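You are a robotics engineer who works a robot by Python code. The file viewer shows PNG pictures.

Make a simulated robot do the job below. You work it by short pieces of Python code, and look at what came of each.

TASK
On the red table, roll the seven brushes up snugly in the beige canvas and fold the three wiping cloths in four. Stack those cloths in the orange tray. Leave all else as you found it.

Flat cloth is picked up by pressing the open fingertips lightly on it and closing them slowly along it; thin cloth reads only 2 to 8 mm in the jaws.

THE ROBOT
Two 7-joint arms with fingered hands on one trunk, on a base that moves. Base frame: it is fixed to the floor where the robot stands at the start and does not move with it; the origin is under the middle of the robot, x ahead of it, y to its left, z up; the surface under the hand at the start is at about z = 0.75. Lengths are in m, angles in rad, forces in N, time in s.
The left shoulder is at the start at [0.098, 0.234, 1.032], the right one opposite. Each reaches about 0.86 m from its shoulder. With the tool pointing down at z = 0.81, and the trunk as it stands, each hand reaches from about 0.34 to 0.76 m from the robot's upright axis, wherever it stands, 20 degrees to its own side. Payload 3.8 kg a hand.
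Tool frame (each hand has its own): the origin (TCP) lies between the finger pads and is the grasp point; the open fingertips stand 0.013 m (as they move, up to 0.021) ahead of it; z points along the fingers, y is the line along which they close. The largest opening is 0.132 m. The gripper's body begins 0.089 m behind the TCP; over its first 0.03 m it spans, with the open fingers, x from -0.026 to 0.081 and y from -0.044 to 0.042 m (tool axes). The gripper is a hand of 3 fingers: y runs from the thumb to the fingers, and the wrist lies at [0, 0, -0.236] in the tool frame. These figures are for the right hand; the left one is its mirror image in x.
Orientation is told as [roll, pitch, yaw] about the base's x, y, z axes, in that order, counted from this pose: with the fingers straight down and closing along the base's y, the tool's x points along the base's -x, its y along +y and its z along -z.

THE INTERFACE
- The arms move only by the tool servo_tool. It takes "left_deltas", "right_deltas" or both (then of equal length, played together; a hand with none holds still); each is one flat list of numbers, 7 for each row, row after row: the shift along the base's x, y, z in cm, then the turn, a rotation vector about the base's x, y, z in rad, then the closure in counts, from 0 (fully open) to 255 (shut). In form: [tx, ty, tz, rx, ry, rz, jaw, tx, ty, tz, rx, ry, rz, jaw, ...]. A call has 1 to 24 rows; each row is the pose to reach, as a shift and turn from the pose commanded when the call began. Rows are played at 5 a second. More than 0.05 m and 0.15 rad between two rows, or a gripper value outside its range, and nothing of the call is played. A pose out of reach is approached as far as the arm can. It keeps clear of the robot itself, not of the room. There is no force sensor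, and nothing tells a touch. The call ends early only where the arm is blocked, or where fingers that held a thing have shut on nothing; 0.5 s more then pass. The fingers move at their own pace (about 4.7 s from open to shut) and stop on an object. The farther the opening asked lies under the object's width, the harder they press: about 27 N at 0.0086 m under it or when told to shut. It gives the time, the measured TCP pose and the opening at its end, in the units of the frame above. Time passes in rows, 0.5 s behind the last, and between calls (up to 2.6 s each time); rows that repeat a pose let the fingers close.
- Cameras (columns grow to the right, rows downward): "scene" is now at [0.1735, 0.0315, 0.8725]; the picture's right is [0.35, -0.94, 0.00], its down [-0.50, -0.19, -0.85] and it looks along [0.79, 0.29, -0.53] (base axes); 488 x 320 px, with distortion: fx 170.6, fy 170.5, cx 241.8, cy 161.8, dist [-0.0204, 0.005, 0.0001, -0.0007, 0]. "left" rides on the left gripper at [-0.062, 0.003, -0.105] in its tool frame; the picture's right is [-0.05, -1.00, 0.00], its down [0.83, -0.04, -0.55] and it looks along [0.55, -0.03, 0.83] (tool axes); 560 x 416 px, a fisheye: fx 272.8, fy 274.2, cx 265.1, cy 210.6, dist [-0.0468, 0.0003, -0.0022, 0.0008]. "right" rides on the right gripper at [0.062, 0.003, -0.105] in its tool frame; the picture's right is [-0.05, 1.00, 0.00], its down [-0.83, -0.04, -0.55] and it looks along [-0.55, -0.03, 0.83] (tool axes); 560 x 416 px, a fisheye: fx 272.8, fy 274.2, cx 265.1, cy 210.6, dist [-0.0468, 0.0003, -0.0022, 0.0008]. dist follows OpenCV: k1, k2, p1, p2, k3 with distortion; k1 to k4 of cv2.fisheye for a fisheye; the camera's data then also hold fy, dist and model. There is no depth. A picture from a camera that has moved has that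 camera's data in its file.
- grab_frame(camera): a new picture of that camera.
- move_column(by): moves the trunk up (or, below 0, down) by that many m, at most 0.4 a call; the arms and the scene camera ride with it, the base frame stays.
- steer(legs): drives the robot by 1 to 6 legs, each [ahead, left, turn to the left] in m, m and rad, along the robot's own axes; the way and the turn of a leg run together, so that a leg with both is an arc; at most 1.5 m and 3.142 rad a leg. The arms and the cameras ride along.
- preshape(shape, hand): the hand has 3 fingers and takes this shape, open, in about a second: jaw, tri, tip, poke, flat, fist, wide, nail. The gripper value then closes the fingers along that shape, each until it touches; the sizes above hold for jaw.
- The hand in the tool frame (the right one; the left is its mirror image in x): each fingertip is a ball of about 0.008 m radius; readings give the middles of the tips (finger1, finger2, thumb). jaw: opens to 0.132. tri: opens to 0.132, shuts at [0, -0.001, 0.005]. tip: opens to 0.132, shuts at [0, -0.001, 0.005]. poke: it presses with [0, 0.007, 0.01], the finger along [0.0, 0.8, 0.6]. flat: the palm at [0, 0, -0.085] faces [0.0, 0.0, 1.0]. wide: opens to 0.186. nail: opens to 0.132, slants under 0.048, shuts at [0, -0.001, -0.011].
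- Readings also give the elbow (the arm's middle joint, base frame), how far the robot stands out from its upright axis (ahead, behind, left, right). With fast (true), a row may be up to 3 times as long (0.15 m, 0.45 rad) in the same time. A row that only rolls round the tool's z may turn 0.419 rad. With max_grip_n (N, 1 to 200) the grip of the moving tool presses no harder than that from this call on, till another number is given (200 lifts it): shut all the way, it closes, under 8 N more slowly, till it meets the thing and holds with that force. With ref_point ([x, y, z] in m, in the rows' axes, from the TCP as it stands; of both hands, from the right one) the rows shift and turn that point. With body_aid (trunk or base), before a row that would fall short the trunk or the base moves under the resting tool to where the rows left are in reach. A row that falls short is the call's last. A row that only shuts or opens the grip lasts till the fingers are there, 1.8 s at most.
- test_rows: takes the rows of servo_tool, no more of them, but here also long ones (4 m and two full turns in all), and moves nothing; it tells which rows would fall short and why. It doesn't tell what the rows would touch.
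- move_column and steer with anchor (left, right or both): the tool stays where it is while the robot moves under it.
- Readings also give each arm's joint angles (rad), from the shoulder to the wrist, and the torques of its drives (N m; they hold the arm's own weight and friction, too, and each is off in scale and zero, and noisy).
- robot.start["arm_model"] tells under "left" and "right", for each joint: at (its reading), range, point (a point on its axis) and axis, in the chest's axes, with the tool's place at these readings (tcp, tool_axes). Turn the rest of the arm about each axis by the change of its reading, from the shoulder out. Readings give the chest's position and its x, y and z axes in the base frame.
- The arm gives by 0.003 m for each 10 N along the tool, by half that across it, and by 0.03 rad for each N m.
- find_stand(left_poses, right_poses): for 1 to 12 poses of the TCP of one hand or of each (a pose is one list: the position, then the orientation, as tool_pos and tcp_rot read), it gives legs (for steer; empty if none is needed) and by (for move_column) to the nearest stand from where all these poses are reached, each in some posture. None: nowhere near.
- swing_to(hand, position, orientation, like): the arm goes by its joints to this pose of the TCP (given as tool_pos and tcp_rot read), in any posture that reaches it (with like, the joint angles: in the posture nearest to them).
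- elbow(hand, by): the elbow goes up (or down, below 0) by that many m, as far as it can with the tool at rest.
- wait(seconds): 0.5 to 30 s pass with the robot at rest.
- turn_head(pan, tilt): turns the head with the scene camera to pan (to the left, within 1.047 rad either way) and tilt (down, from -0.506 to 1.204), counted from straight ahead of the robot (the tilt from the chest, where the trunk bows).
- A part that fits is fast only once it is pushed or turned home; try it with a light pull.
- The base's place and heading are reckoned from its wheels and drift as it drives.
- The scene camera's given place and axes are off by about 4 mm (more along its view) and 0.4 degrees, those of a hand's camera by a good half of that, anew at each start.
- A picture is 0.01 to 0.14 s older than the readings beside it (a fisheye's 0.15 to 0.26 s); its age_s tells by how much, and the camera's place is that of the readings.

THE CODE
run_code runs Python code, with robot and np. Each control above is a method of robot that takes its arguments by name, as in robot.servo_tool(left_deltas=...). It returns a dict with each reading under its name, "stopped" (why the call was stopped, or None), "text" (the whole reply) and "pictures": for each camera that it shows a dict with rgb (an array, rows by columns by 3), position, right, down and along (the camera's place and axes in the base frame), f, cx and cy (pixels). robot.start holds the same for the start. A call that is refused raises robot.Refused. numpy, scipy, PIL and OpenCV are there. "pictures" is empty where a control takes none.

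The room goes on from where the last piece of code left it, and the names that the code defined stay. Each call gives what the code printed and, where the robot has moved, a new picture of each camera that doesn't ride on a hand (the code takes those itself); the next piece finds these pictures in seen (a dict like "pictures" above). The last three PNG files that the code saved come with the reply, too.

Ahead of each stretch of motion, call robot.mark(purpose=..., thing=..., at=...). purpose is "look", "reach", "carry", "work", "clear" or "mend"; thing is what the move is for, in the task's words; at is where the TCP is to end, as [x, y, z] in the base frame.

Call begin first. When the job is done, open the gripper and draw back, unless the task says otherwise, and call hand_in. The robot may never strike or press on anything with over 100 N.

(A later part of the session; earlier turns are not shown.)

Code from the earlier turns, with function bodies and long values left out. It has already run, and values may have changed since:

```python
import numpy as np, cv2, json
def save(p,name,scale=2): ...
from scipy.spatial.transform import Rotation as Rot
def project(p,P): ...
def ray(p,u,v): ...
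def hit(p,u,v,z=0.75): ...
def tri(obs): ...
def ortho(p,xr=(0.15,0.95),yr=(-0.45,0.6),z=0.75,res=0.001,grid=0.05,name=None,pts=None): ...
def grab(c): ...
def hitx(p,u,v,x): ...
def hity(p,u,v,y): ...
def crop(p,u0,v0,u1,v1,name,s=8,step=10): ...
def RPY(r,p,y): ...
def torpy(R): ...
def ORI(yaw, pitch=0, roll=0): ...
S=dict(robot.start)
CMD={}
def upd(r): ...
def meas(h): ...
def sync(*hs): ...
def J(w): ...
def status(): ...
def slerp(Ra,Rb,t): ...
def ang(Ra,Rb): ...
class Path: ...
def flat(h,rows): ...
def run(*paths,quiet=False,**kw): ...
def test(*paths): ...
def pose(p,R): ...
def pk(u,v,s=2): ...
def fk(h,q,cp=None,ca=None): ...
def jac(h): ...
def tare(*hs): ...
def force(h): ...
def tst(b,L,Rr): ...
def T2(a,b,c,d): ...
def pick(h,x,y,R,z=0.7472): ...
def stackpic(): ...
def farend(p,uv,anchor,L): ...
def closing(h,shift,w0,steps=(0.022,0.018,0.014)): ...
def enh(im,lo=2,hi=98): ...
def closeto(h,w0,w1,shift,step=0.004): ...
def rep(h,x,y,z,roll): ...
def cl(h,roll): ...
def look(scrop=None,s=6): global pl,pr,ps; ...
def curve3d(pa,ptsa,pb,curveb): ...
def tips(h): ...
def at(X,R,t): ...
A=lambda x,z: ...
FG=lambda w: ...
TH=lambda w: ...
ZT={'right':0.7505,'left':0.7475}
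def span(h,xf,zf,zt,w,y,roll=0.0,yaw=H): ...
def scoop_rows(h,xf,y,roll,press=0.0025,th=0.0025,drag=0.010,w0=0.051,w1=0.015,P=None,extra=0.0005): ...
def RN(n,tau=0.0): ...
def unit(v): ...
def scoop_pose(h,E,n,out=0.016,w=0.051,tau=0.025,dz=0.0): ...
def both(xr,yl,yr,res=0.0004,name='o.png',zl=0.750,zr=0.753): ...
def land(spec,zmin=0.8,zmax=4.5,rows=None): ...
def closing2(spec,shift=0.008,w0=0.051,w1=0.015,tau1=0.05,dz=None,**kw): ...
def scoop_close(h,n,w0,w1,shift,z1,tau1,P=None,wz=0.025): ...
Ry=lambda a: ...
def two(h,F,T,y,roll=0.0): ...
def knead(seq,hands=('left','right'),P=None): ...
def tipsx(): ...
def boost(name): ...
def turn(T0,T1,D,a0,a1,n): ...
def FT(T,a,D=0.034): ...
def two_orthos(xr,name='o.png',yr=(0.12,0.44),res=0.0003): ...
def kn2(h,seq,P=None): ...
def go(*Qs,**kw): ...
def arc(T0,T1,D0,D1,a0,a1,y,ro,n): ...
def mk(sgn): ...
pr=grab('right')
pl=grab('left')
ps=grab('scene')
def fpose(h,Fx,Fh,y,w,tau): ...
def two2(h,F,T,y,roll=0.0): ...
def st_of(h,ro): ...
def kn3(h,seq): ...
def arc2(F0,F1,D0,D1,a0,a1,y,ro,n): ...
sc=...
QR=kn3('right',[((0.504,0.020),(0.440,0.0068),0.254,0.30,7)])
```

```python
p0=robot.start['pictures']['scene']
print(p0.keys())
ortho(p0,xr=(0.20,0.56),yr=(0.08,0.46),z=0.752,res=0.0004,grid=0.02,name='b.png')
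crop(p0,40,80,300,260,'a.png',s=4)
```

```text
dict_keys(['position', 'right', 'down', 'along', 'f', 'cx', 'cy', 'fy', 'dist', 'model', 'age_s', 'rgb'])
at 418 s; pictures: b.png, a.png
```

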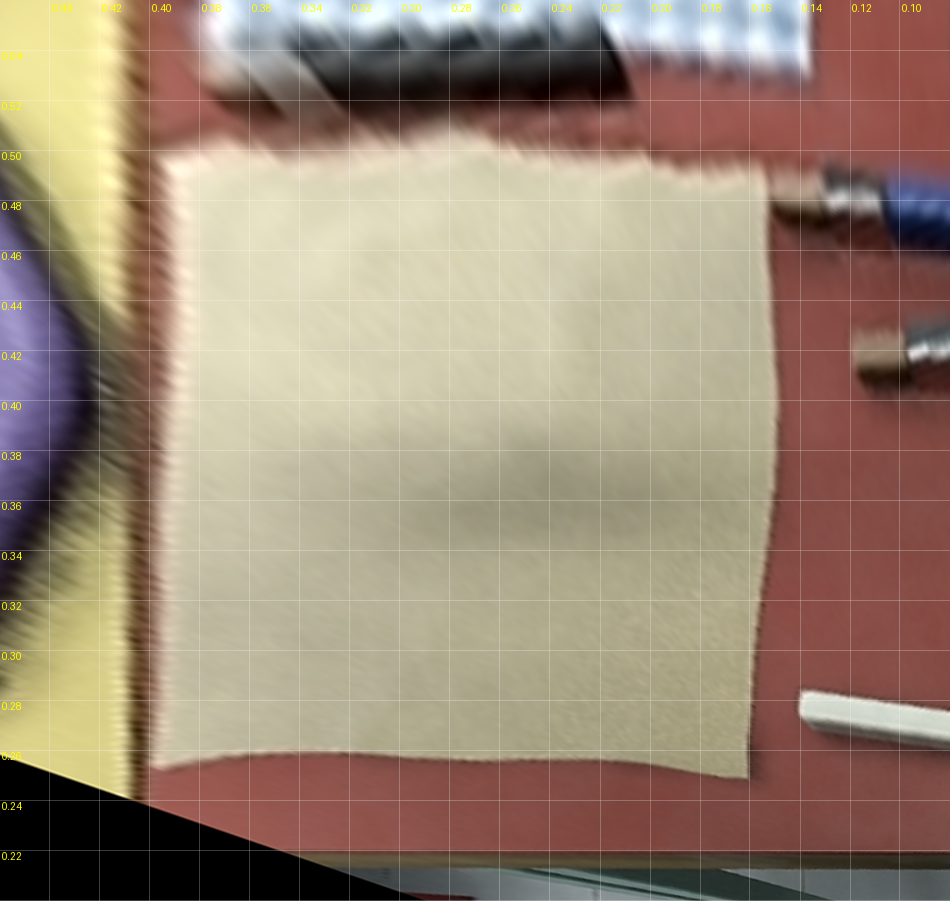

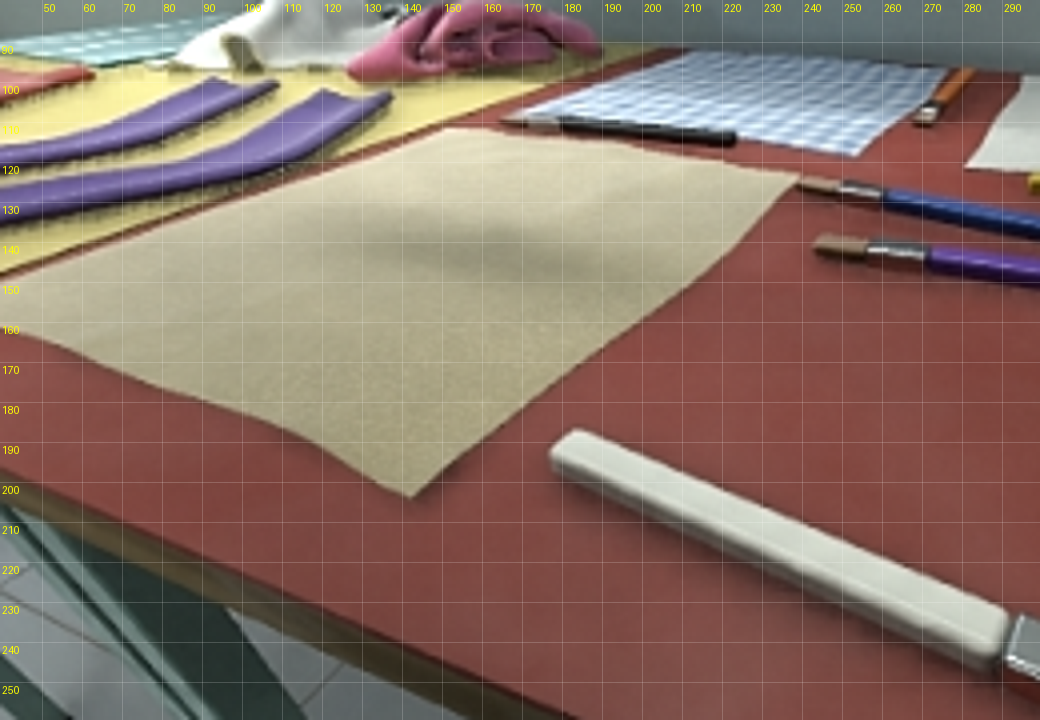

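```python
def pose3(h,F,T,lean=0.0):
    """F,T: (x,y,height over table) of the finger-pair centre and of the thumb tip"""
    F=np.array(F,float)+[0,0,ZT[h]]; T=np.array(T,float)+[0,0,ZT[h]]
    d=F-T; D=np.linalg.norm(d); w=max(np.sqrt(max(D*D-0.0015**2,0))-0.017,0); e=d/D
    u=unit([d[0],d[1],0]); dn=Rot.from_rotvec(u*lean).apply([0,0,-1.0]); z0=unit(dn-e*(dn@e))
    a0=np.arctan2(0.0015,w+0.017); y=e*np.cos(a0)-z0*np.sin(a0); z=e*np.sin(a0)+z0*np.cos(a0)
    R=np.stack([np.cross(y,z),y,z],1)
    return at(F,R,FG(w)),R,J(w)
def state3(h,P=None):
    p,R,j=(P.p,P.R,P.j) if P is not None else CMD[h]; w=0.132*(1-j/255); f=p+R@FG(w); t=p+R@TH(w)
    d=f-t; u=unit([d[0],d[1],0]); s=np.cross([0,0,1.0],u); z=R[:,2]
    return np.r_[f-[0,0,ZT[h]],t-[0,0,ZT[h]],np.arctan2(z@s,-z[2])]
def k3(h,seq,P=None):
    Q=P or Path(h); s0=state3(h,Q)
    for F,T,lean,n in seq:
        s1=np.array([*F,*T,lean],float)
        for i in range(1,n+1):
            s=s0+(s1-s0)*i/n; Q.to(*pose3(h,s[0:3],s[3:6],s[6]),n=1)
        s0=s1
    return Q
def tips3():
    for h in ('left','right'):
        t=tips(h)-[0,0,ZT[h]]; print(h,'F',t[:2].mean(0).round(4),'dh',round(t[0,2]-t[1,2],4),'T',t[2].round(4),'w',S[h+'_width'],'errz',round((meas(h)[0]-CMD[h][0])[2]*1000,1))
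print(state3('left').round(4),state3('right').round(4))
s=state3('left'); p,R,j=pose3('left',s[:3],s[3:6],s[6]); print(p-CMD['left'][0],ang(R,CMD['left'][1]),j-CMD['left'][2])
QL=k3('left',[((0.3405,0.2825,0.0135),(0.2875,0.2933,0.0150),-0.03,9)])
robot.mark(purpose='work',thing='seven brushes',at=list(QL.p))
run(QL,quiet=True,max_grip_n=6); tips3()
look((110,170,310,280))
```

```text
[ 0.314  0.29   0.013  0.26   0.29   0.014 -0.03 ] [0.504  0.252  0.02   0.4401 0.256  0.0068 0.314 ]
[-1.16573418e-15 -2.45108511e-08  7.35483008e-10] 5.149433860119136e-06 -1.1368683772161603e-13
left F [0.3378 0.2824 0.0141] dh 0.0004 T [0.2824 0.2931 0.0151] w 0.0373 errz 0.8
right F [0.5025 0.2523 0.0224] dh 0.007 T [0.4412 0.2565 0.0089] w 0.0472 errz 2.2
at 420 s; pictures: scene, r.png, l.png, a.png
```

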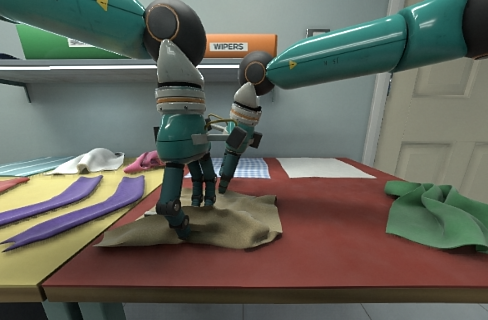

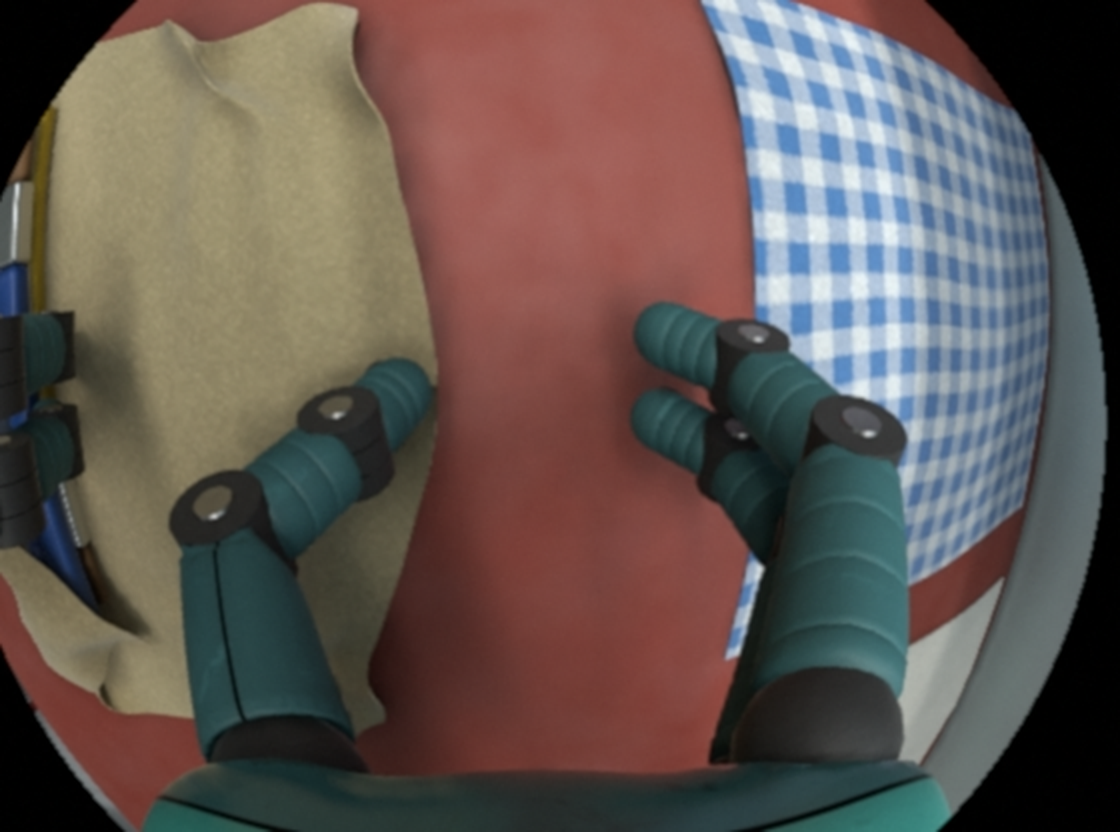

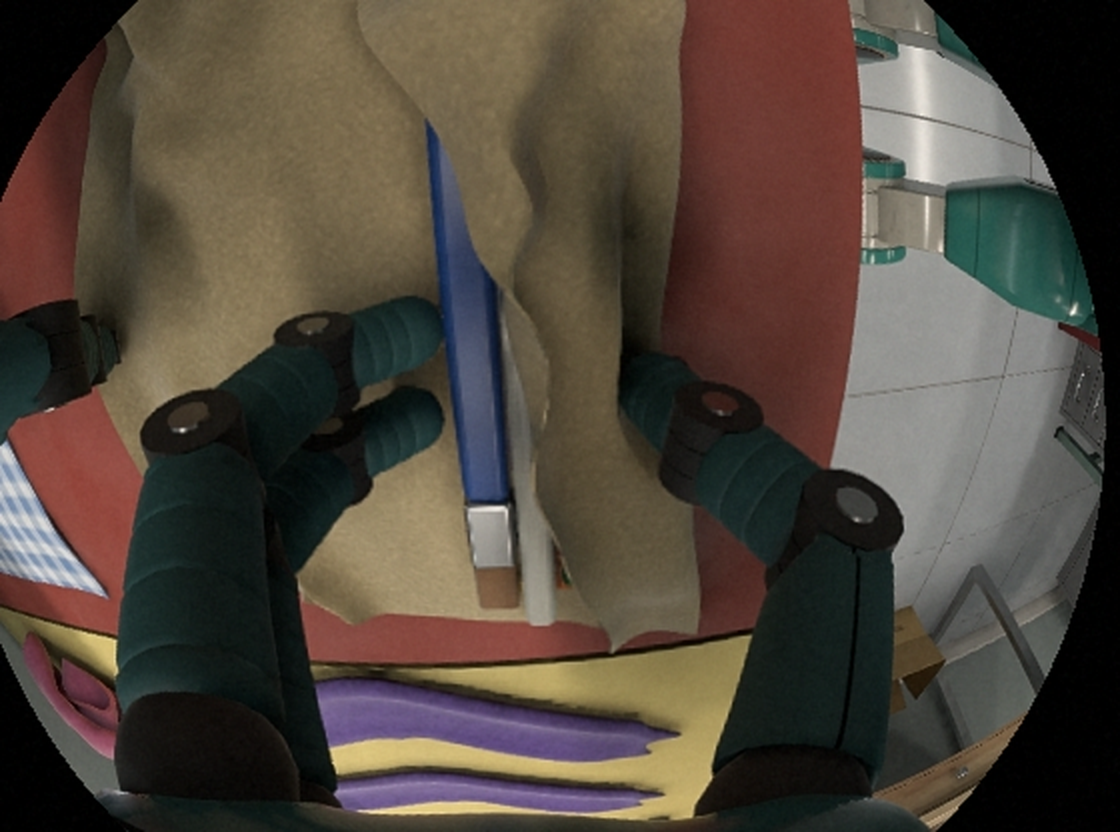

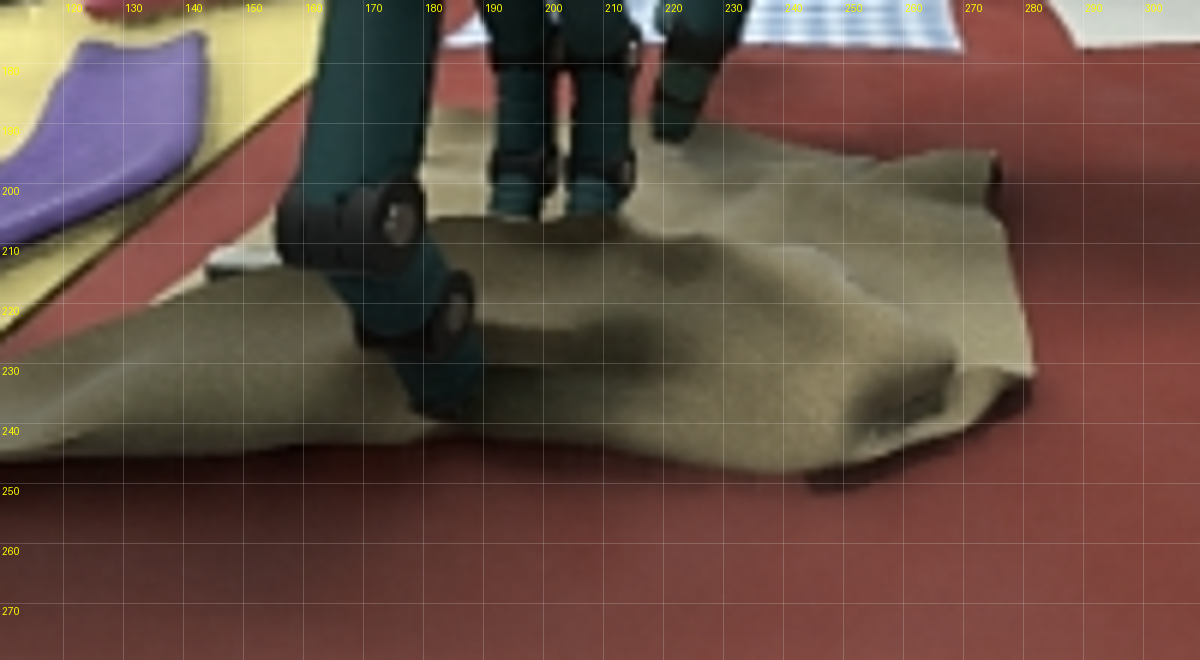

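```python
print('white',tri([(pl,270,312),(ps,144.5,213.5)]),'blue',tri([(pl,250,303),(ps,152,209.5)]))
curve3d(pl,[(252,145),(272,185),(268,240),(285,285)],ps,[(120,226),(135,219),(155,214.5),(181,205),(200,205.5),(212,205),(215,209),(228,209)])
u=unit([0.0554,-0.0107,0]); F0=np.array([0.3385,0.2824,0.0140])
def TT(dx,hh): return tuple(F0-u*dx+[0,0,hh-F0[2]])
QL=k3('left',[(tuple(F0),TT(0.0535,0.023),-0.03,3),(tuple(F0),TT(0.049,0.030),-0.03,3),(tuple(F0),TT(0.041,0.0345),-0.03,3),(tuple(F0+u*0.003),TT(0.027,0.0350),-0.03,4)])
r=test(QL)
```

```text
white (array([0.32078657, 0.36627484, 0.76966792]), [0.0008013993179500351, 0.0008013993179502468]) blue (array([0.3321758 , 0.35936516, 0.76862933]), [0.0009136645575594425, 0.0009136645575593149])
(252, 145) [0.3123 0.2574 0.7863] 0.0
(272, 185) [0.3075 0.2713 0.7905] 0.0
(268, 240) [0.3124 0.2959 0.7882] 0.0002
(285, 285) [0.3089 0.3354 0.7774] 0.0001
every row is in reach
left fingertips at the last pose, as now bent (base frame): [[0.347, 0.269, 0.756], [0.35, 0.293, 0.754], [0.303, 0.289, 0.785]]
at 420 s; pictures: scene
```

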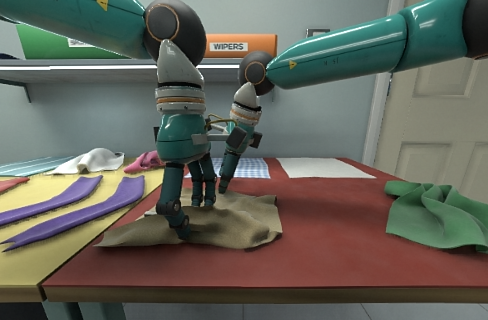

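```python
QR=k3('right',[((0.503,0.250,0.036),(0.440,0.254,0.024),0.30,2),((0.448,0.165,0.038),(0.385,0.170,0.026),0.22,5),((0.449,0.164,0.026),(0.386,0.169,0.0135),0.22,2),((0.468,0.160,0.025),(0.405,0.166,0.0125),0.22,4),((0.470,0.160,0.020),(0.407,0.166,0.0070),0.22,1),((0.488,0.157,0.020),(0.425,0.163,0.0070),0.22,4)])
r=test(QR)
if 'every row' in r['text']:
    robot.mark(purpose='work',thing='outer flap of the beige canvas',at=list(QR.p))
    run(QR,quiet=True,max_grip_n=6); tips3()
    look((110,170,310,280))
```

```text
every row is in reach
right fingertips at the last pose, as now bent (base frame): [[0.49, 0.168, 0.771], [0.488, 0.145, 0.766], [0.427, 0.162, 0.755]]
left F [0.3384 0.2824 0.0146] dh 0.0005 T [0.287  0.2924 0.016 ] w 0.0347 errz 1.3
right F [0.4862 0.158  0.0224] dh 0.0052 T [0.4231 0.1644 0.0096] w 0.0477 errz 2.3
at 425 s; pictures: scene, r.png, l.png, a.png
```

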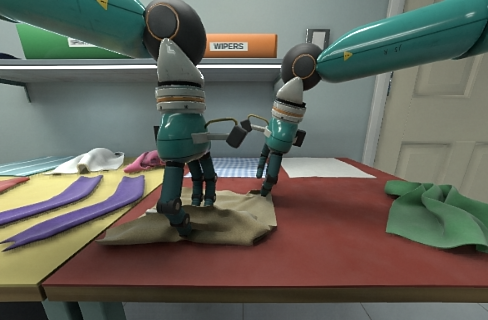

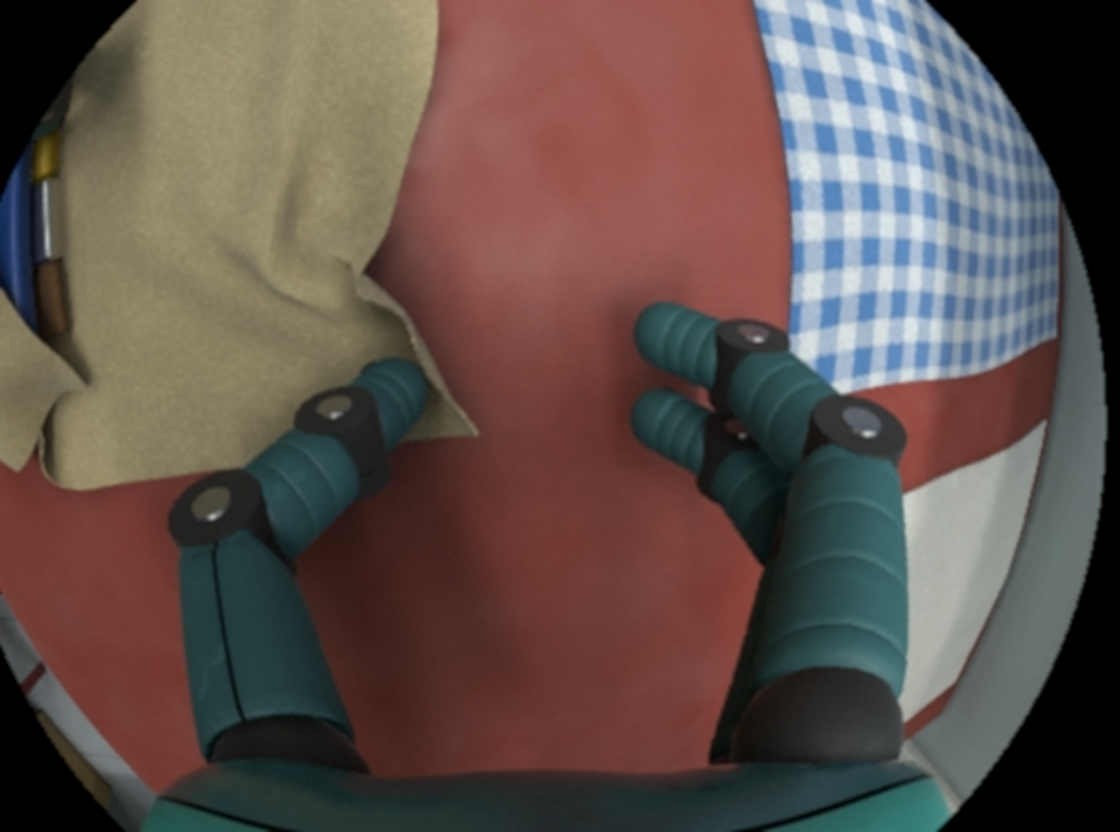

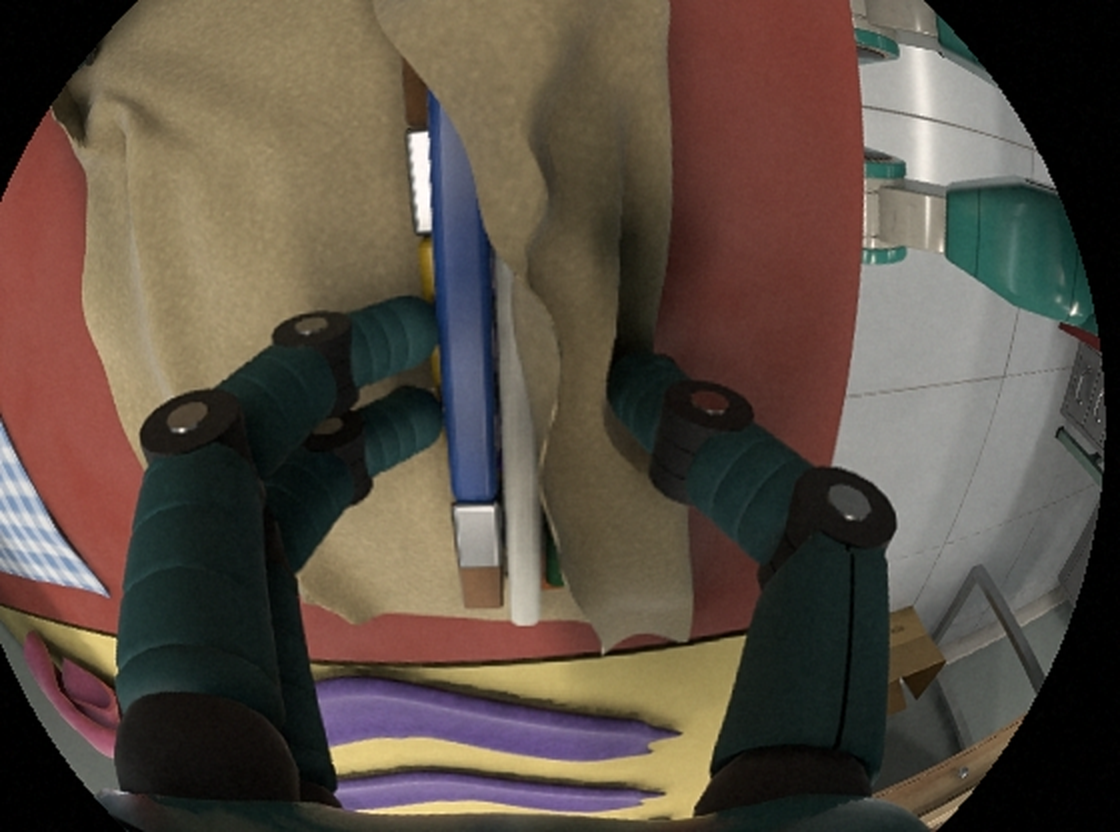

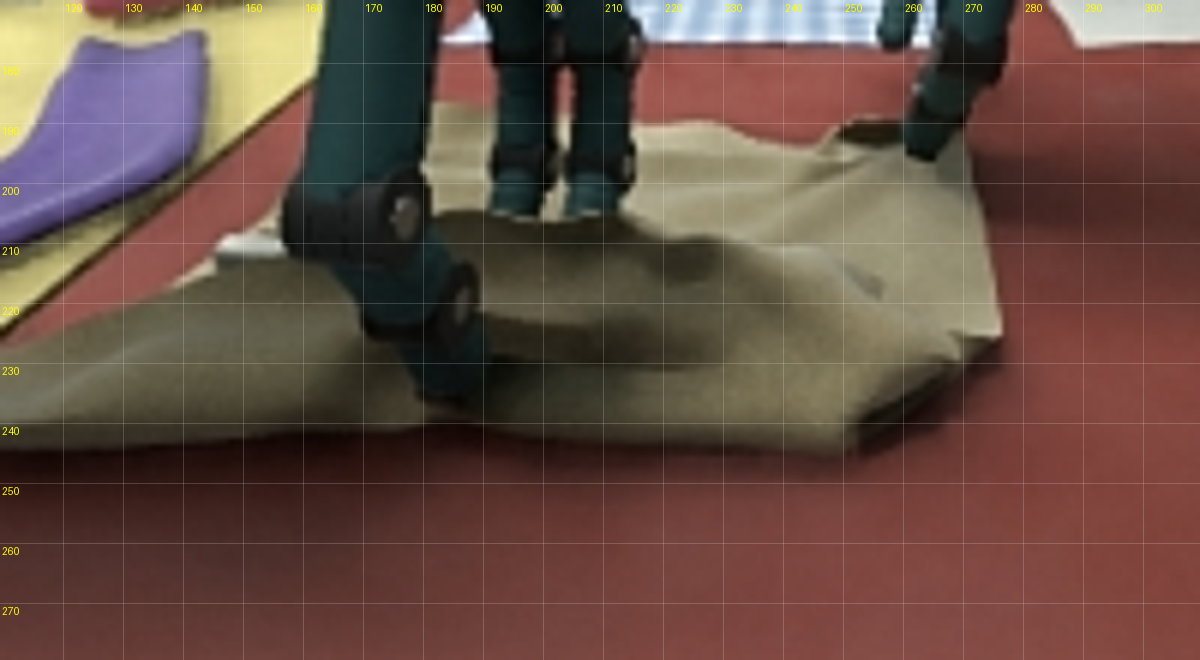

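```python
u=unit([0.0514,-0.008,0]); F0=np.array([0.3385,0.2824,0.0])
def Q3(dx,hh): return tuple(F0+u*dx+[0,0,hh])
QL=k3('left',[(Q3(0,0.014),Q3(-0.0505,0.026),-0.03,3),(Q3(0.003,0.014),Q3(-0.045,0.0335),-0.03,3),(Q3(0.016,0.0145),Q3(-0.034,0.0365),-0.03,3),(Q3(0.033,0.016),Q3(-0.017,0.0360),-0.03,4)])
r=test(QL)
if 'every row' in r['text']:
    robot.mark(purpose='work',thing='inner flap of the beige canvas',at=list(QL.p))
    run(QL,quiet=True,max_grip_n=6); tips3()
    look((110,170,310,280))
```

```text
every row is in reach
left fingertips at the last pose, as now bent (base frame): [[0.369, 0.266, 0.763], [0.373, 0.29, 0.761], [0.322, 0.285, 0.781]]
left F [0.3702 0.2776 0.0141] dh 0.0011 T [0.3201 0.2851 0.0342] w 0.0383 errz -1.7
right F [0.487  0.1578 0.0223] dh 0.0051 T [0.4252 0.1639 0.0099] w 0.0466 errz 2.0
at 428 s; pictures: scene, r.png, l.png, a.png
```

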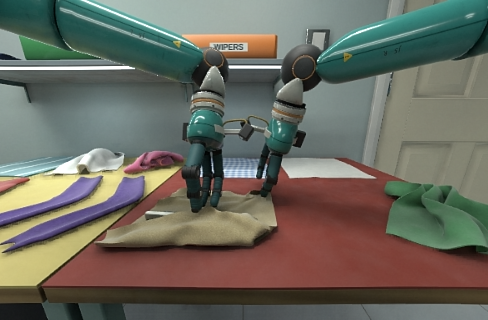

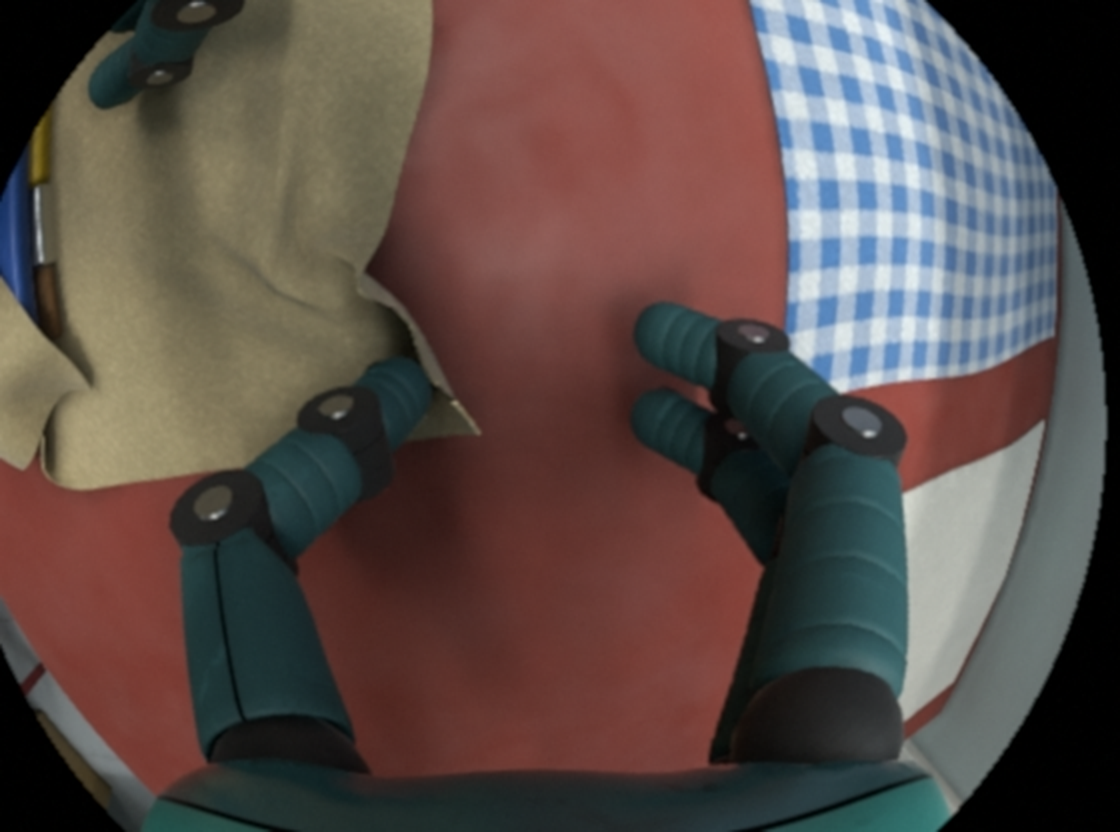

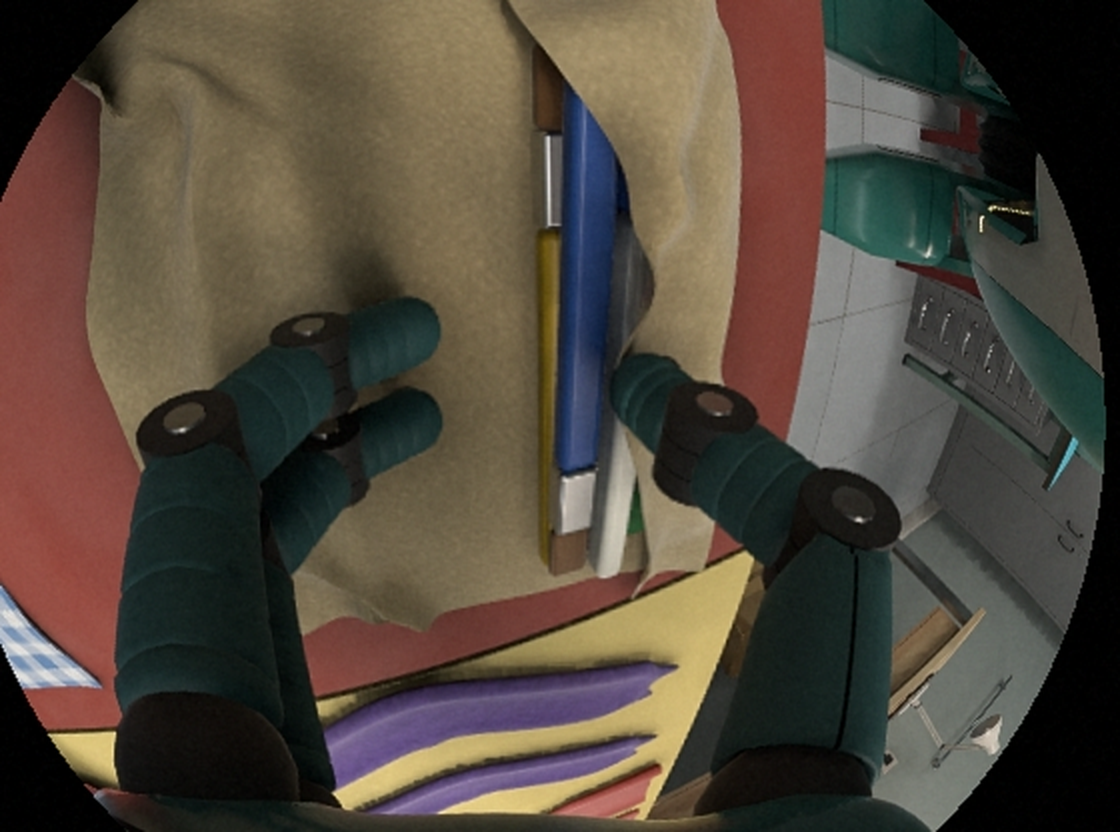

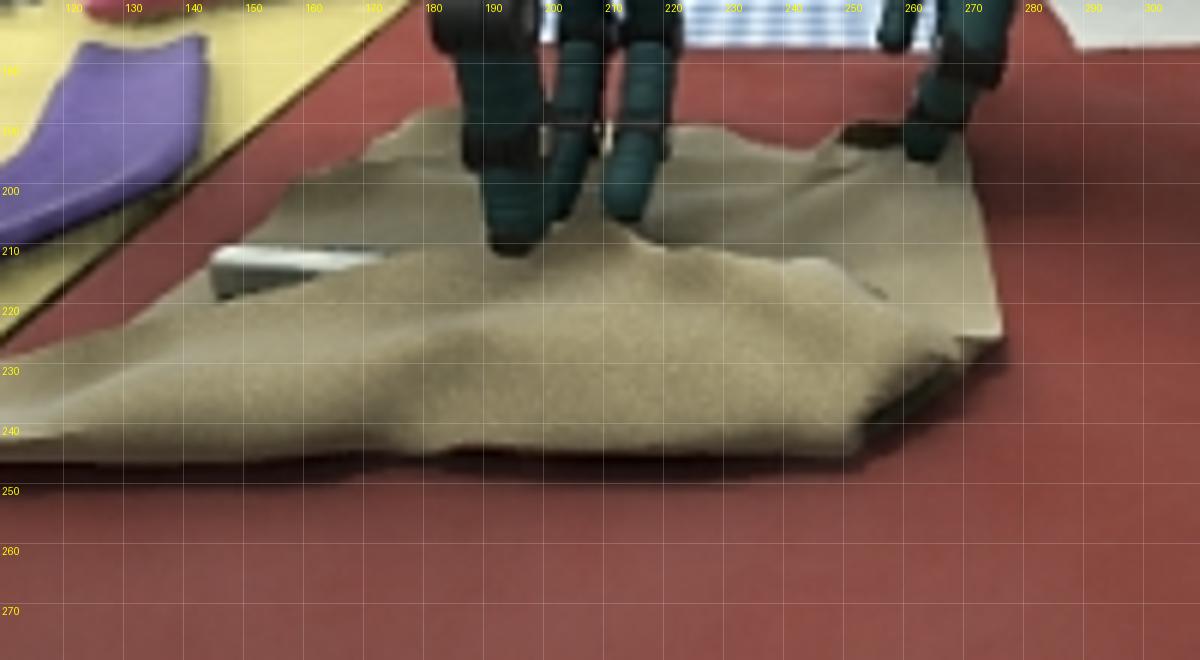

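```python
sc=[(112,229),(130,223),(145,220),(160,216.5),(175,212),(186,209),(203,206.5),(211,206.5),(216,209.5),(230,212),(247,213),(257,219)]
curve3d(pl,[(265,20),(285,45),(303,70),(313,105),(322,130),(326,147),(317,172),(316,220),(322,265),(320,293)],ps,sc)
print('white',tri([(pl,303,286),(ps,144.5,213)]))
for u,v in [(130,247),(180,246),(230,246),(250,246)]: print(hit(ps,u,v,0.755).round(3))
crop(pl,230,0,390,320,'b.png',s=4)
```

```text
(265, 20) [0.3347 0.2048 0.7617] 0.0001
(285, 45) [0.3291 0.2173 0.767 ] 0.0001
(303, 70) [0.3236 0.2288 0.7711] 0.0
(313, 105) [0.3217 0.244  0.7747] 0.0002
(322, 130) [0.3197 0.255  0.7784] 0.0001
(326, 147) [0.3202 0.2613 0.7823] 0.0
(317, 172) [0.3238 0.2733 0.7807] 0.0
(316, 220) [0.3218 0.3032 0.7767] 0.0
(322, 265) [0.3106 0.3511 0.7674] 0.0001
(320, 293) [0.3044 0.3965 0.7579] 0.0
white (array([0.32449017, 0.36724229, 0.76756223]), [0.0012587720744406086, 0.0012587720744404558])
[0.267 0.357 0.755]
[0.269 0.294 0.755]
[0.269 0.23  0.755]
[0.269 0.205 0.755]
at 428 s; pictures: b.png
```

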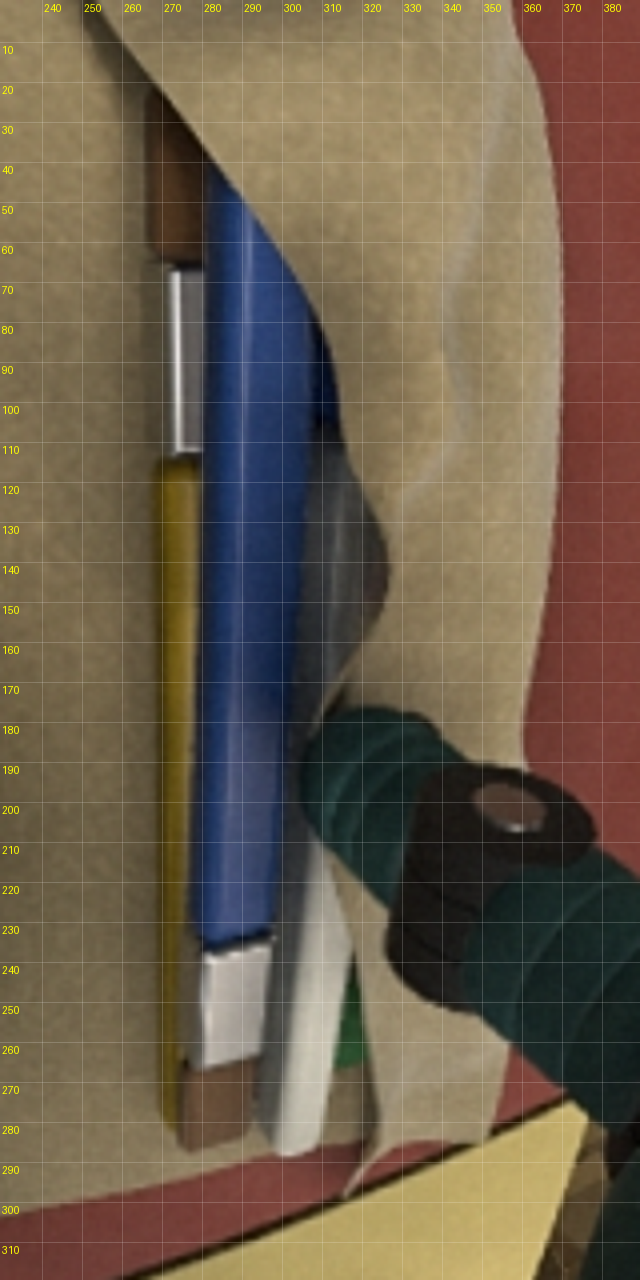

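```python
u=unit([1,-0.15,0]); E0=np.array([0.321,0.282,0.0])
def Q3(dx,hh): return tuple(E0+u*dx+[0,0,hh])
QL=k3('left',[(Q3(0.046,0.030),Q3(-0.002,0.047),-0.03,3),(Q3(0.026,0.036),Q3(-0.026,0.046),-0.02,3),(Q3(0.026,0.0325),Q3(-0.027,0.0305),-0.02,3),(Q3(0.014,0.0325),Q3(-0.015,0.0315),-0.02,6)])
robot.mark(purpose='reach',thing='inner edge of the beige canvas',at=list(QL.p))
run(QL,quiet=True,max_grip_n=15); tips3()
look((130,170,290,260))
```

```text
left F [0.3328 0.2812 0.0319] dh -0.0006 T [0.3097 0.2845 0.0323] w 0.0124 errz -1.9
right F [0.4874 0.1577 0.0222] dh 0.0051 T [0.4245 0.164  0.0088] w 0.0475 errz 1.9
at 432 s; pictures: scene, r.png, l.png, a.png
```

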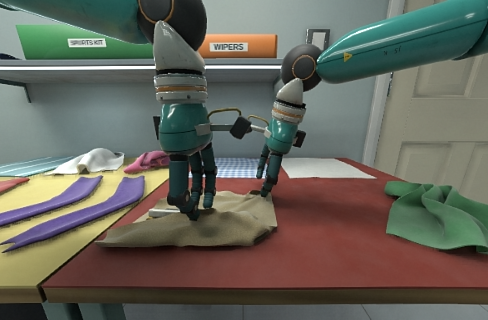

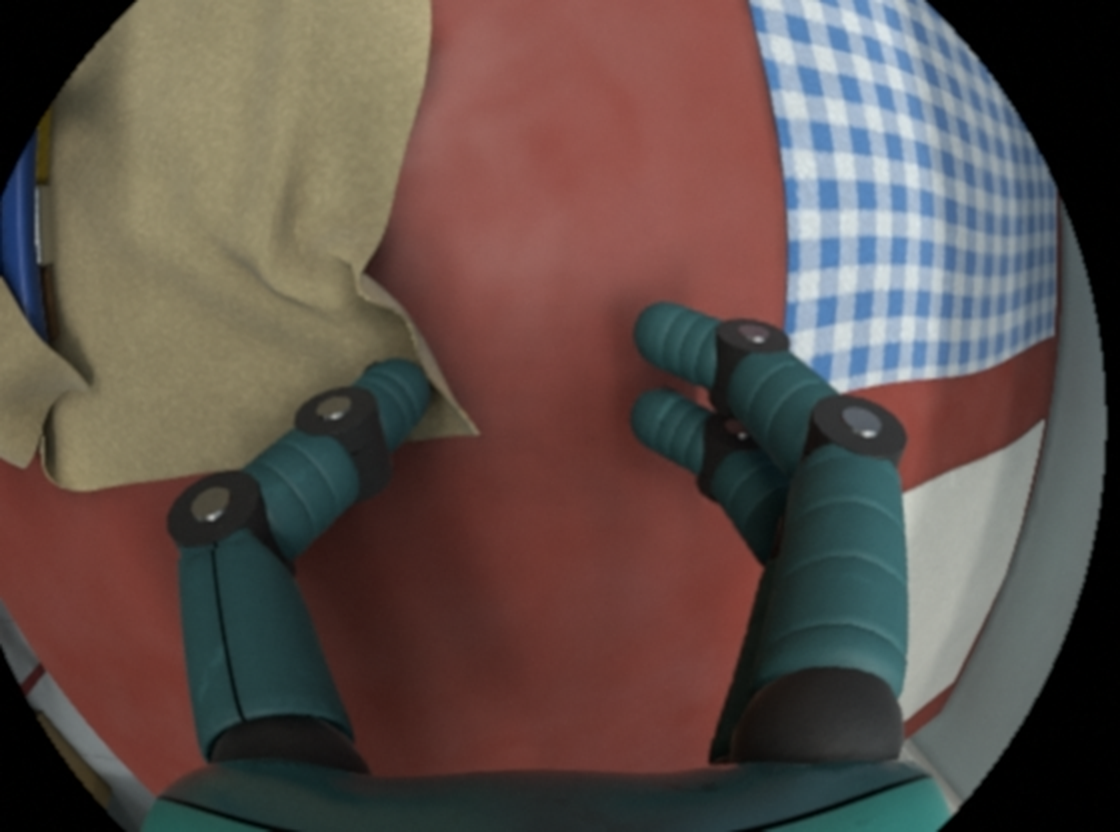

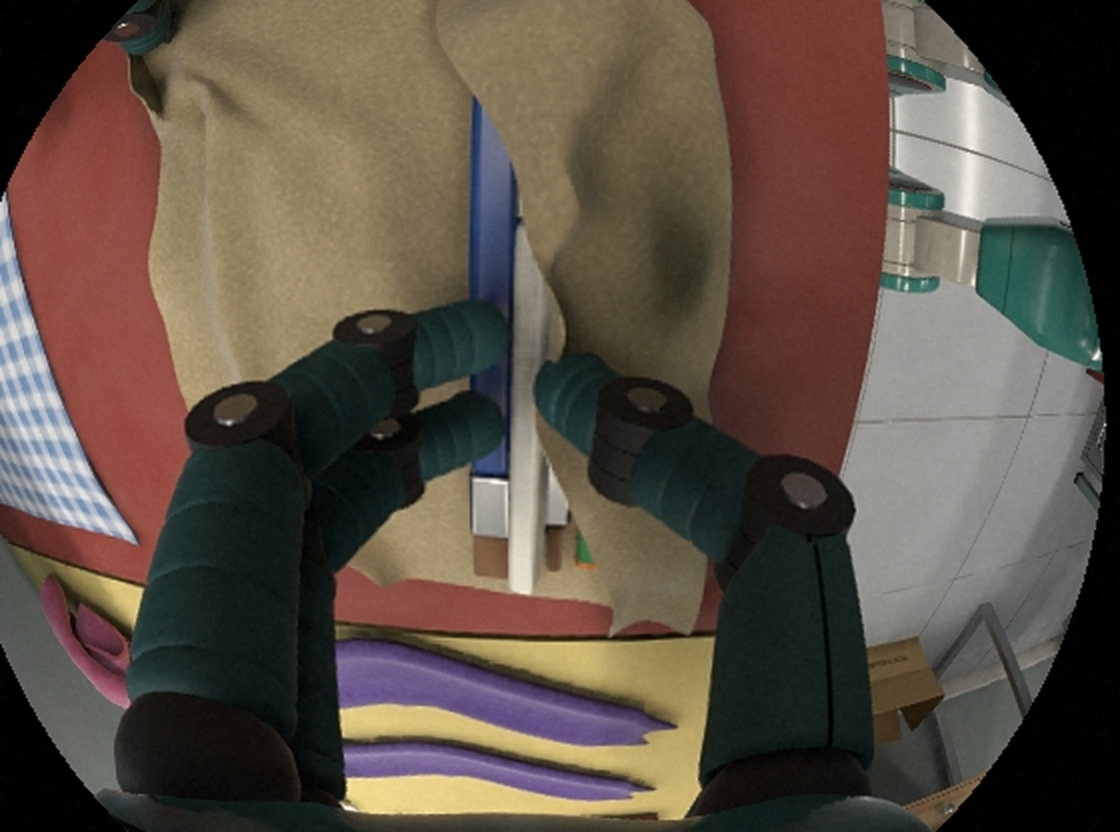

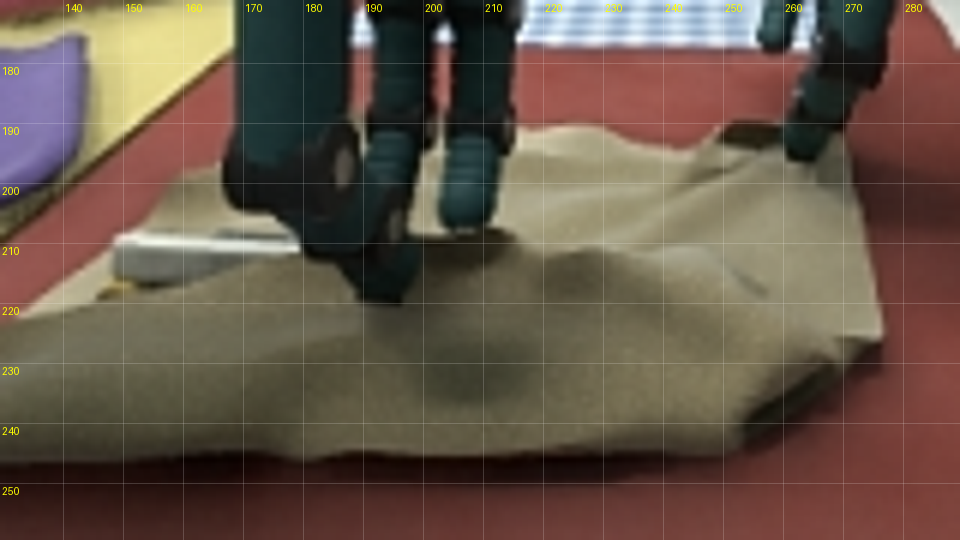

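```python
E0=np.array([0.300,0.274,0.0])
QL=k3('left',[(Q3(0.036,0.041),Q3(0.004,0.041),-0.02,2),(Q3(0.036,0.038),Q3(-0.008,0.036),-0.02,3),(Q3(0.036,0.0350),Q3(-0.007,0.0265),-0.02,2),(Q3(0.021,0.0335),Q3(-0.005,0.0275),-0.02,6)])
robot.mark(purpose='mend',thing='inner edge of the beige canvas',at=list(QL.p))
run(QL,quiet=True,max_grip_n=15); tips3()
look((130,170,290,260))
```

```text
left F [0.3136 0.2715 0.0329] dh 0.0003 T [0.3014 0.2733 0.032 ] w 0.011 errz -1.7
right F [0.4874 0.1578 0.0224] dh 0.0051 T [0.4244 0.1641 0.009 ] w 0.0468 errz 2.1
at 435 s; pictures: scene, r.png, l.png, a.png
```

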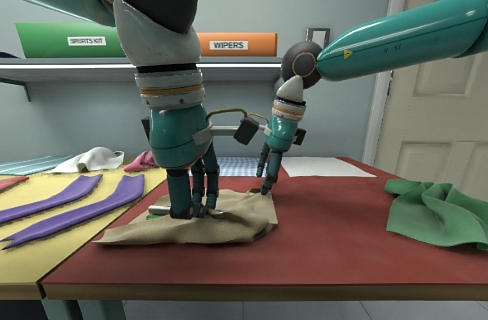

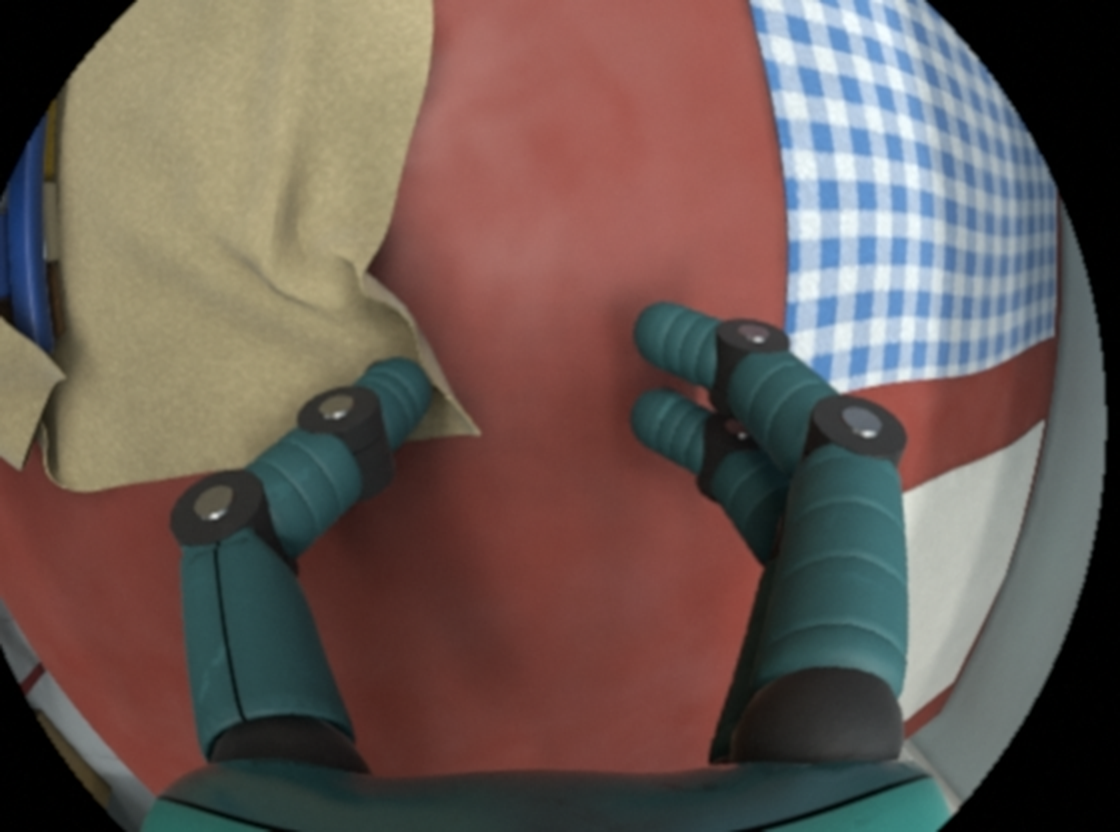

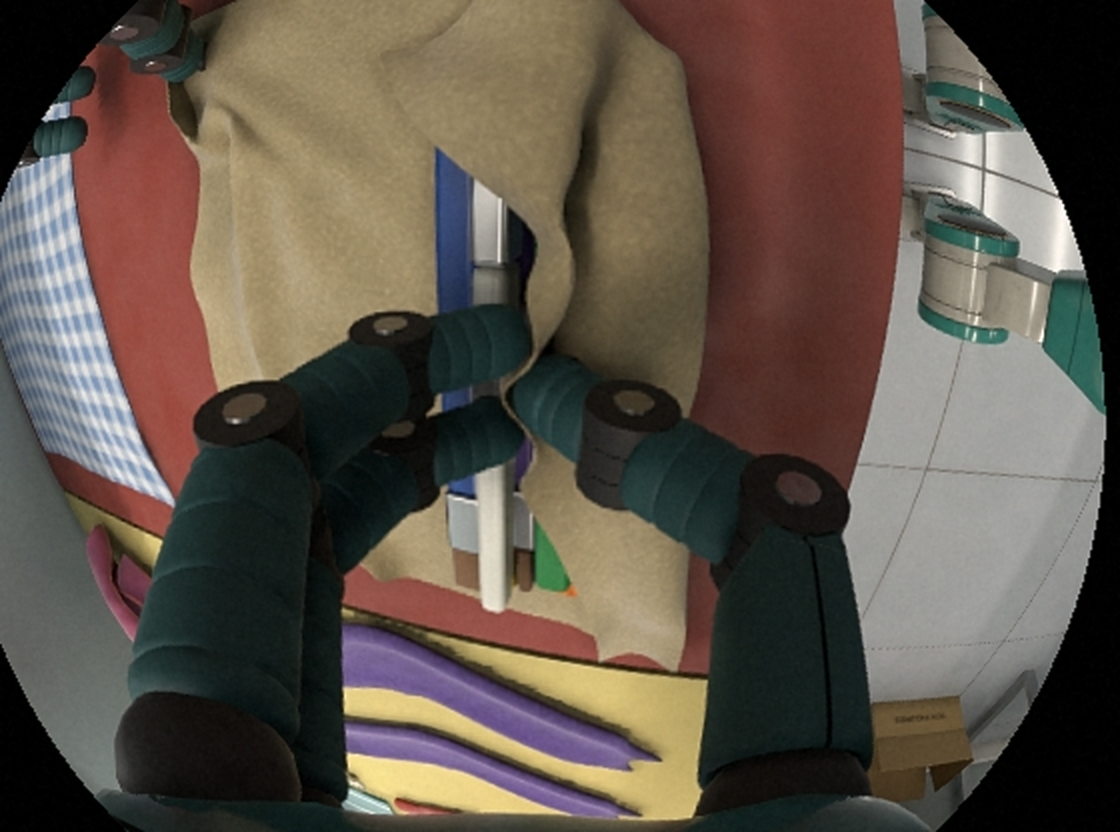

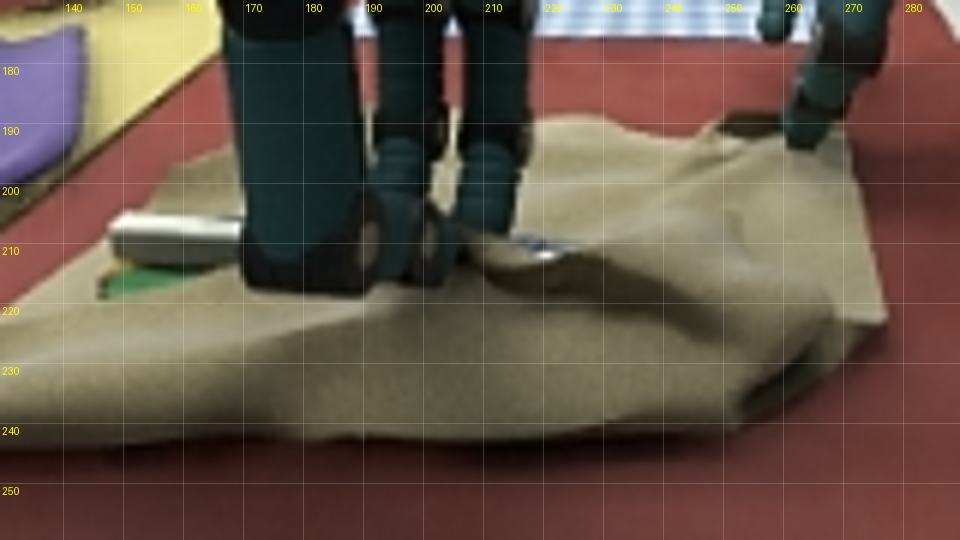

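```python
p=CMD['left'][0]
P=Path('left').hold(2,j=255).to(p+[0.004,0,0.009],n=2).to(p+[0.034,-0.003,0.008],RN((-1,0.15),-0.10),n=6)
robot.mark(purpose='work',thing='inner flap of the beige canvas',at=list(P.p))
run(P,quiet=True,max_grip_n=15); tips3()
look((110,170,310,280))
```

```text
left F [0.3452 0.2702 0.0368] dh 0.0021 T [0.3366 0.2713 0.0406] w 0.0005 errz -2.1
right F [0.488  0.1581 0.0222] dh 0.0051 T [0.425  0.1644 0.0088] w 0.0479 errz 1.9
at 437 s; pictures: scene, r.png, l.png, a.png
```

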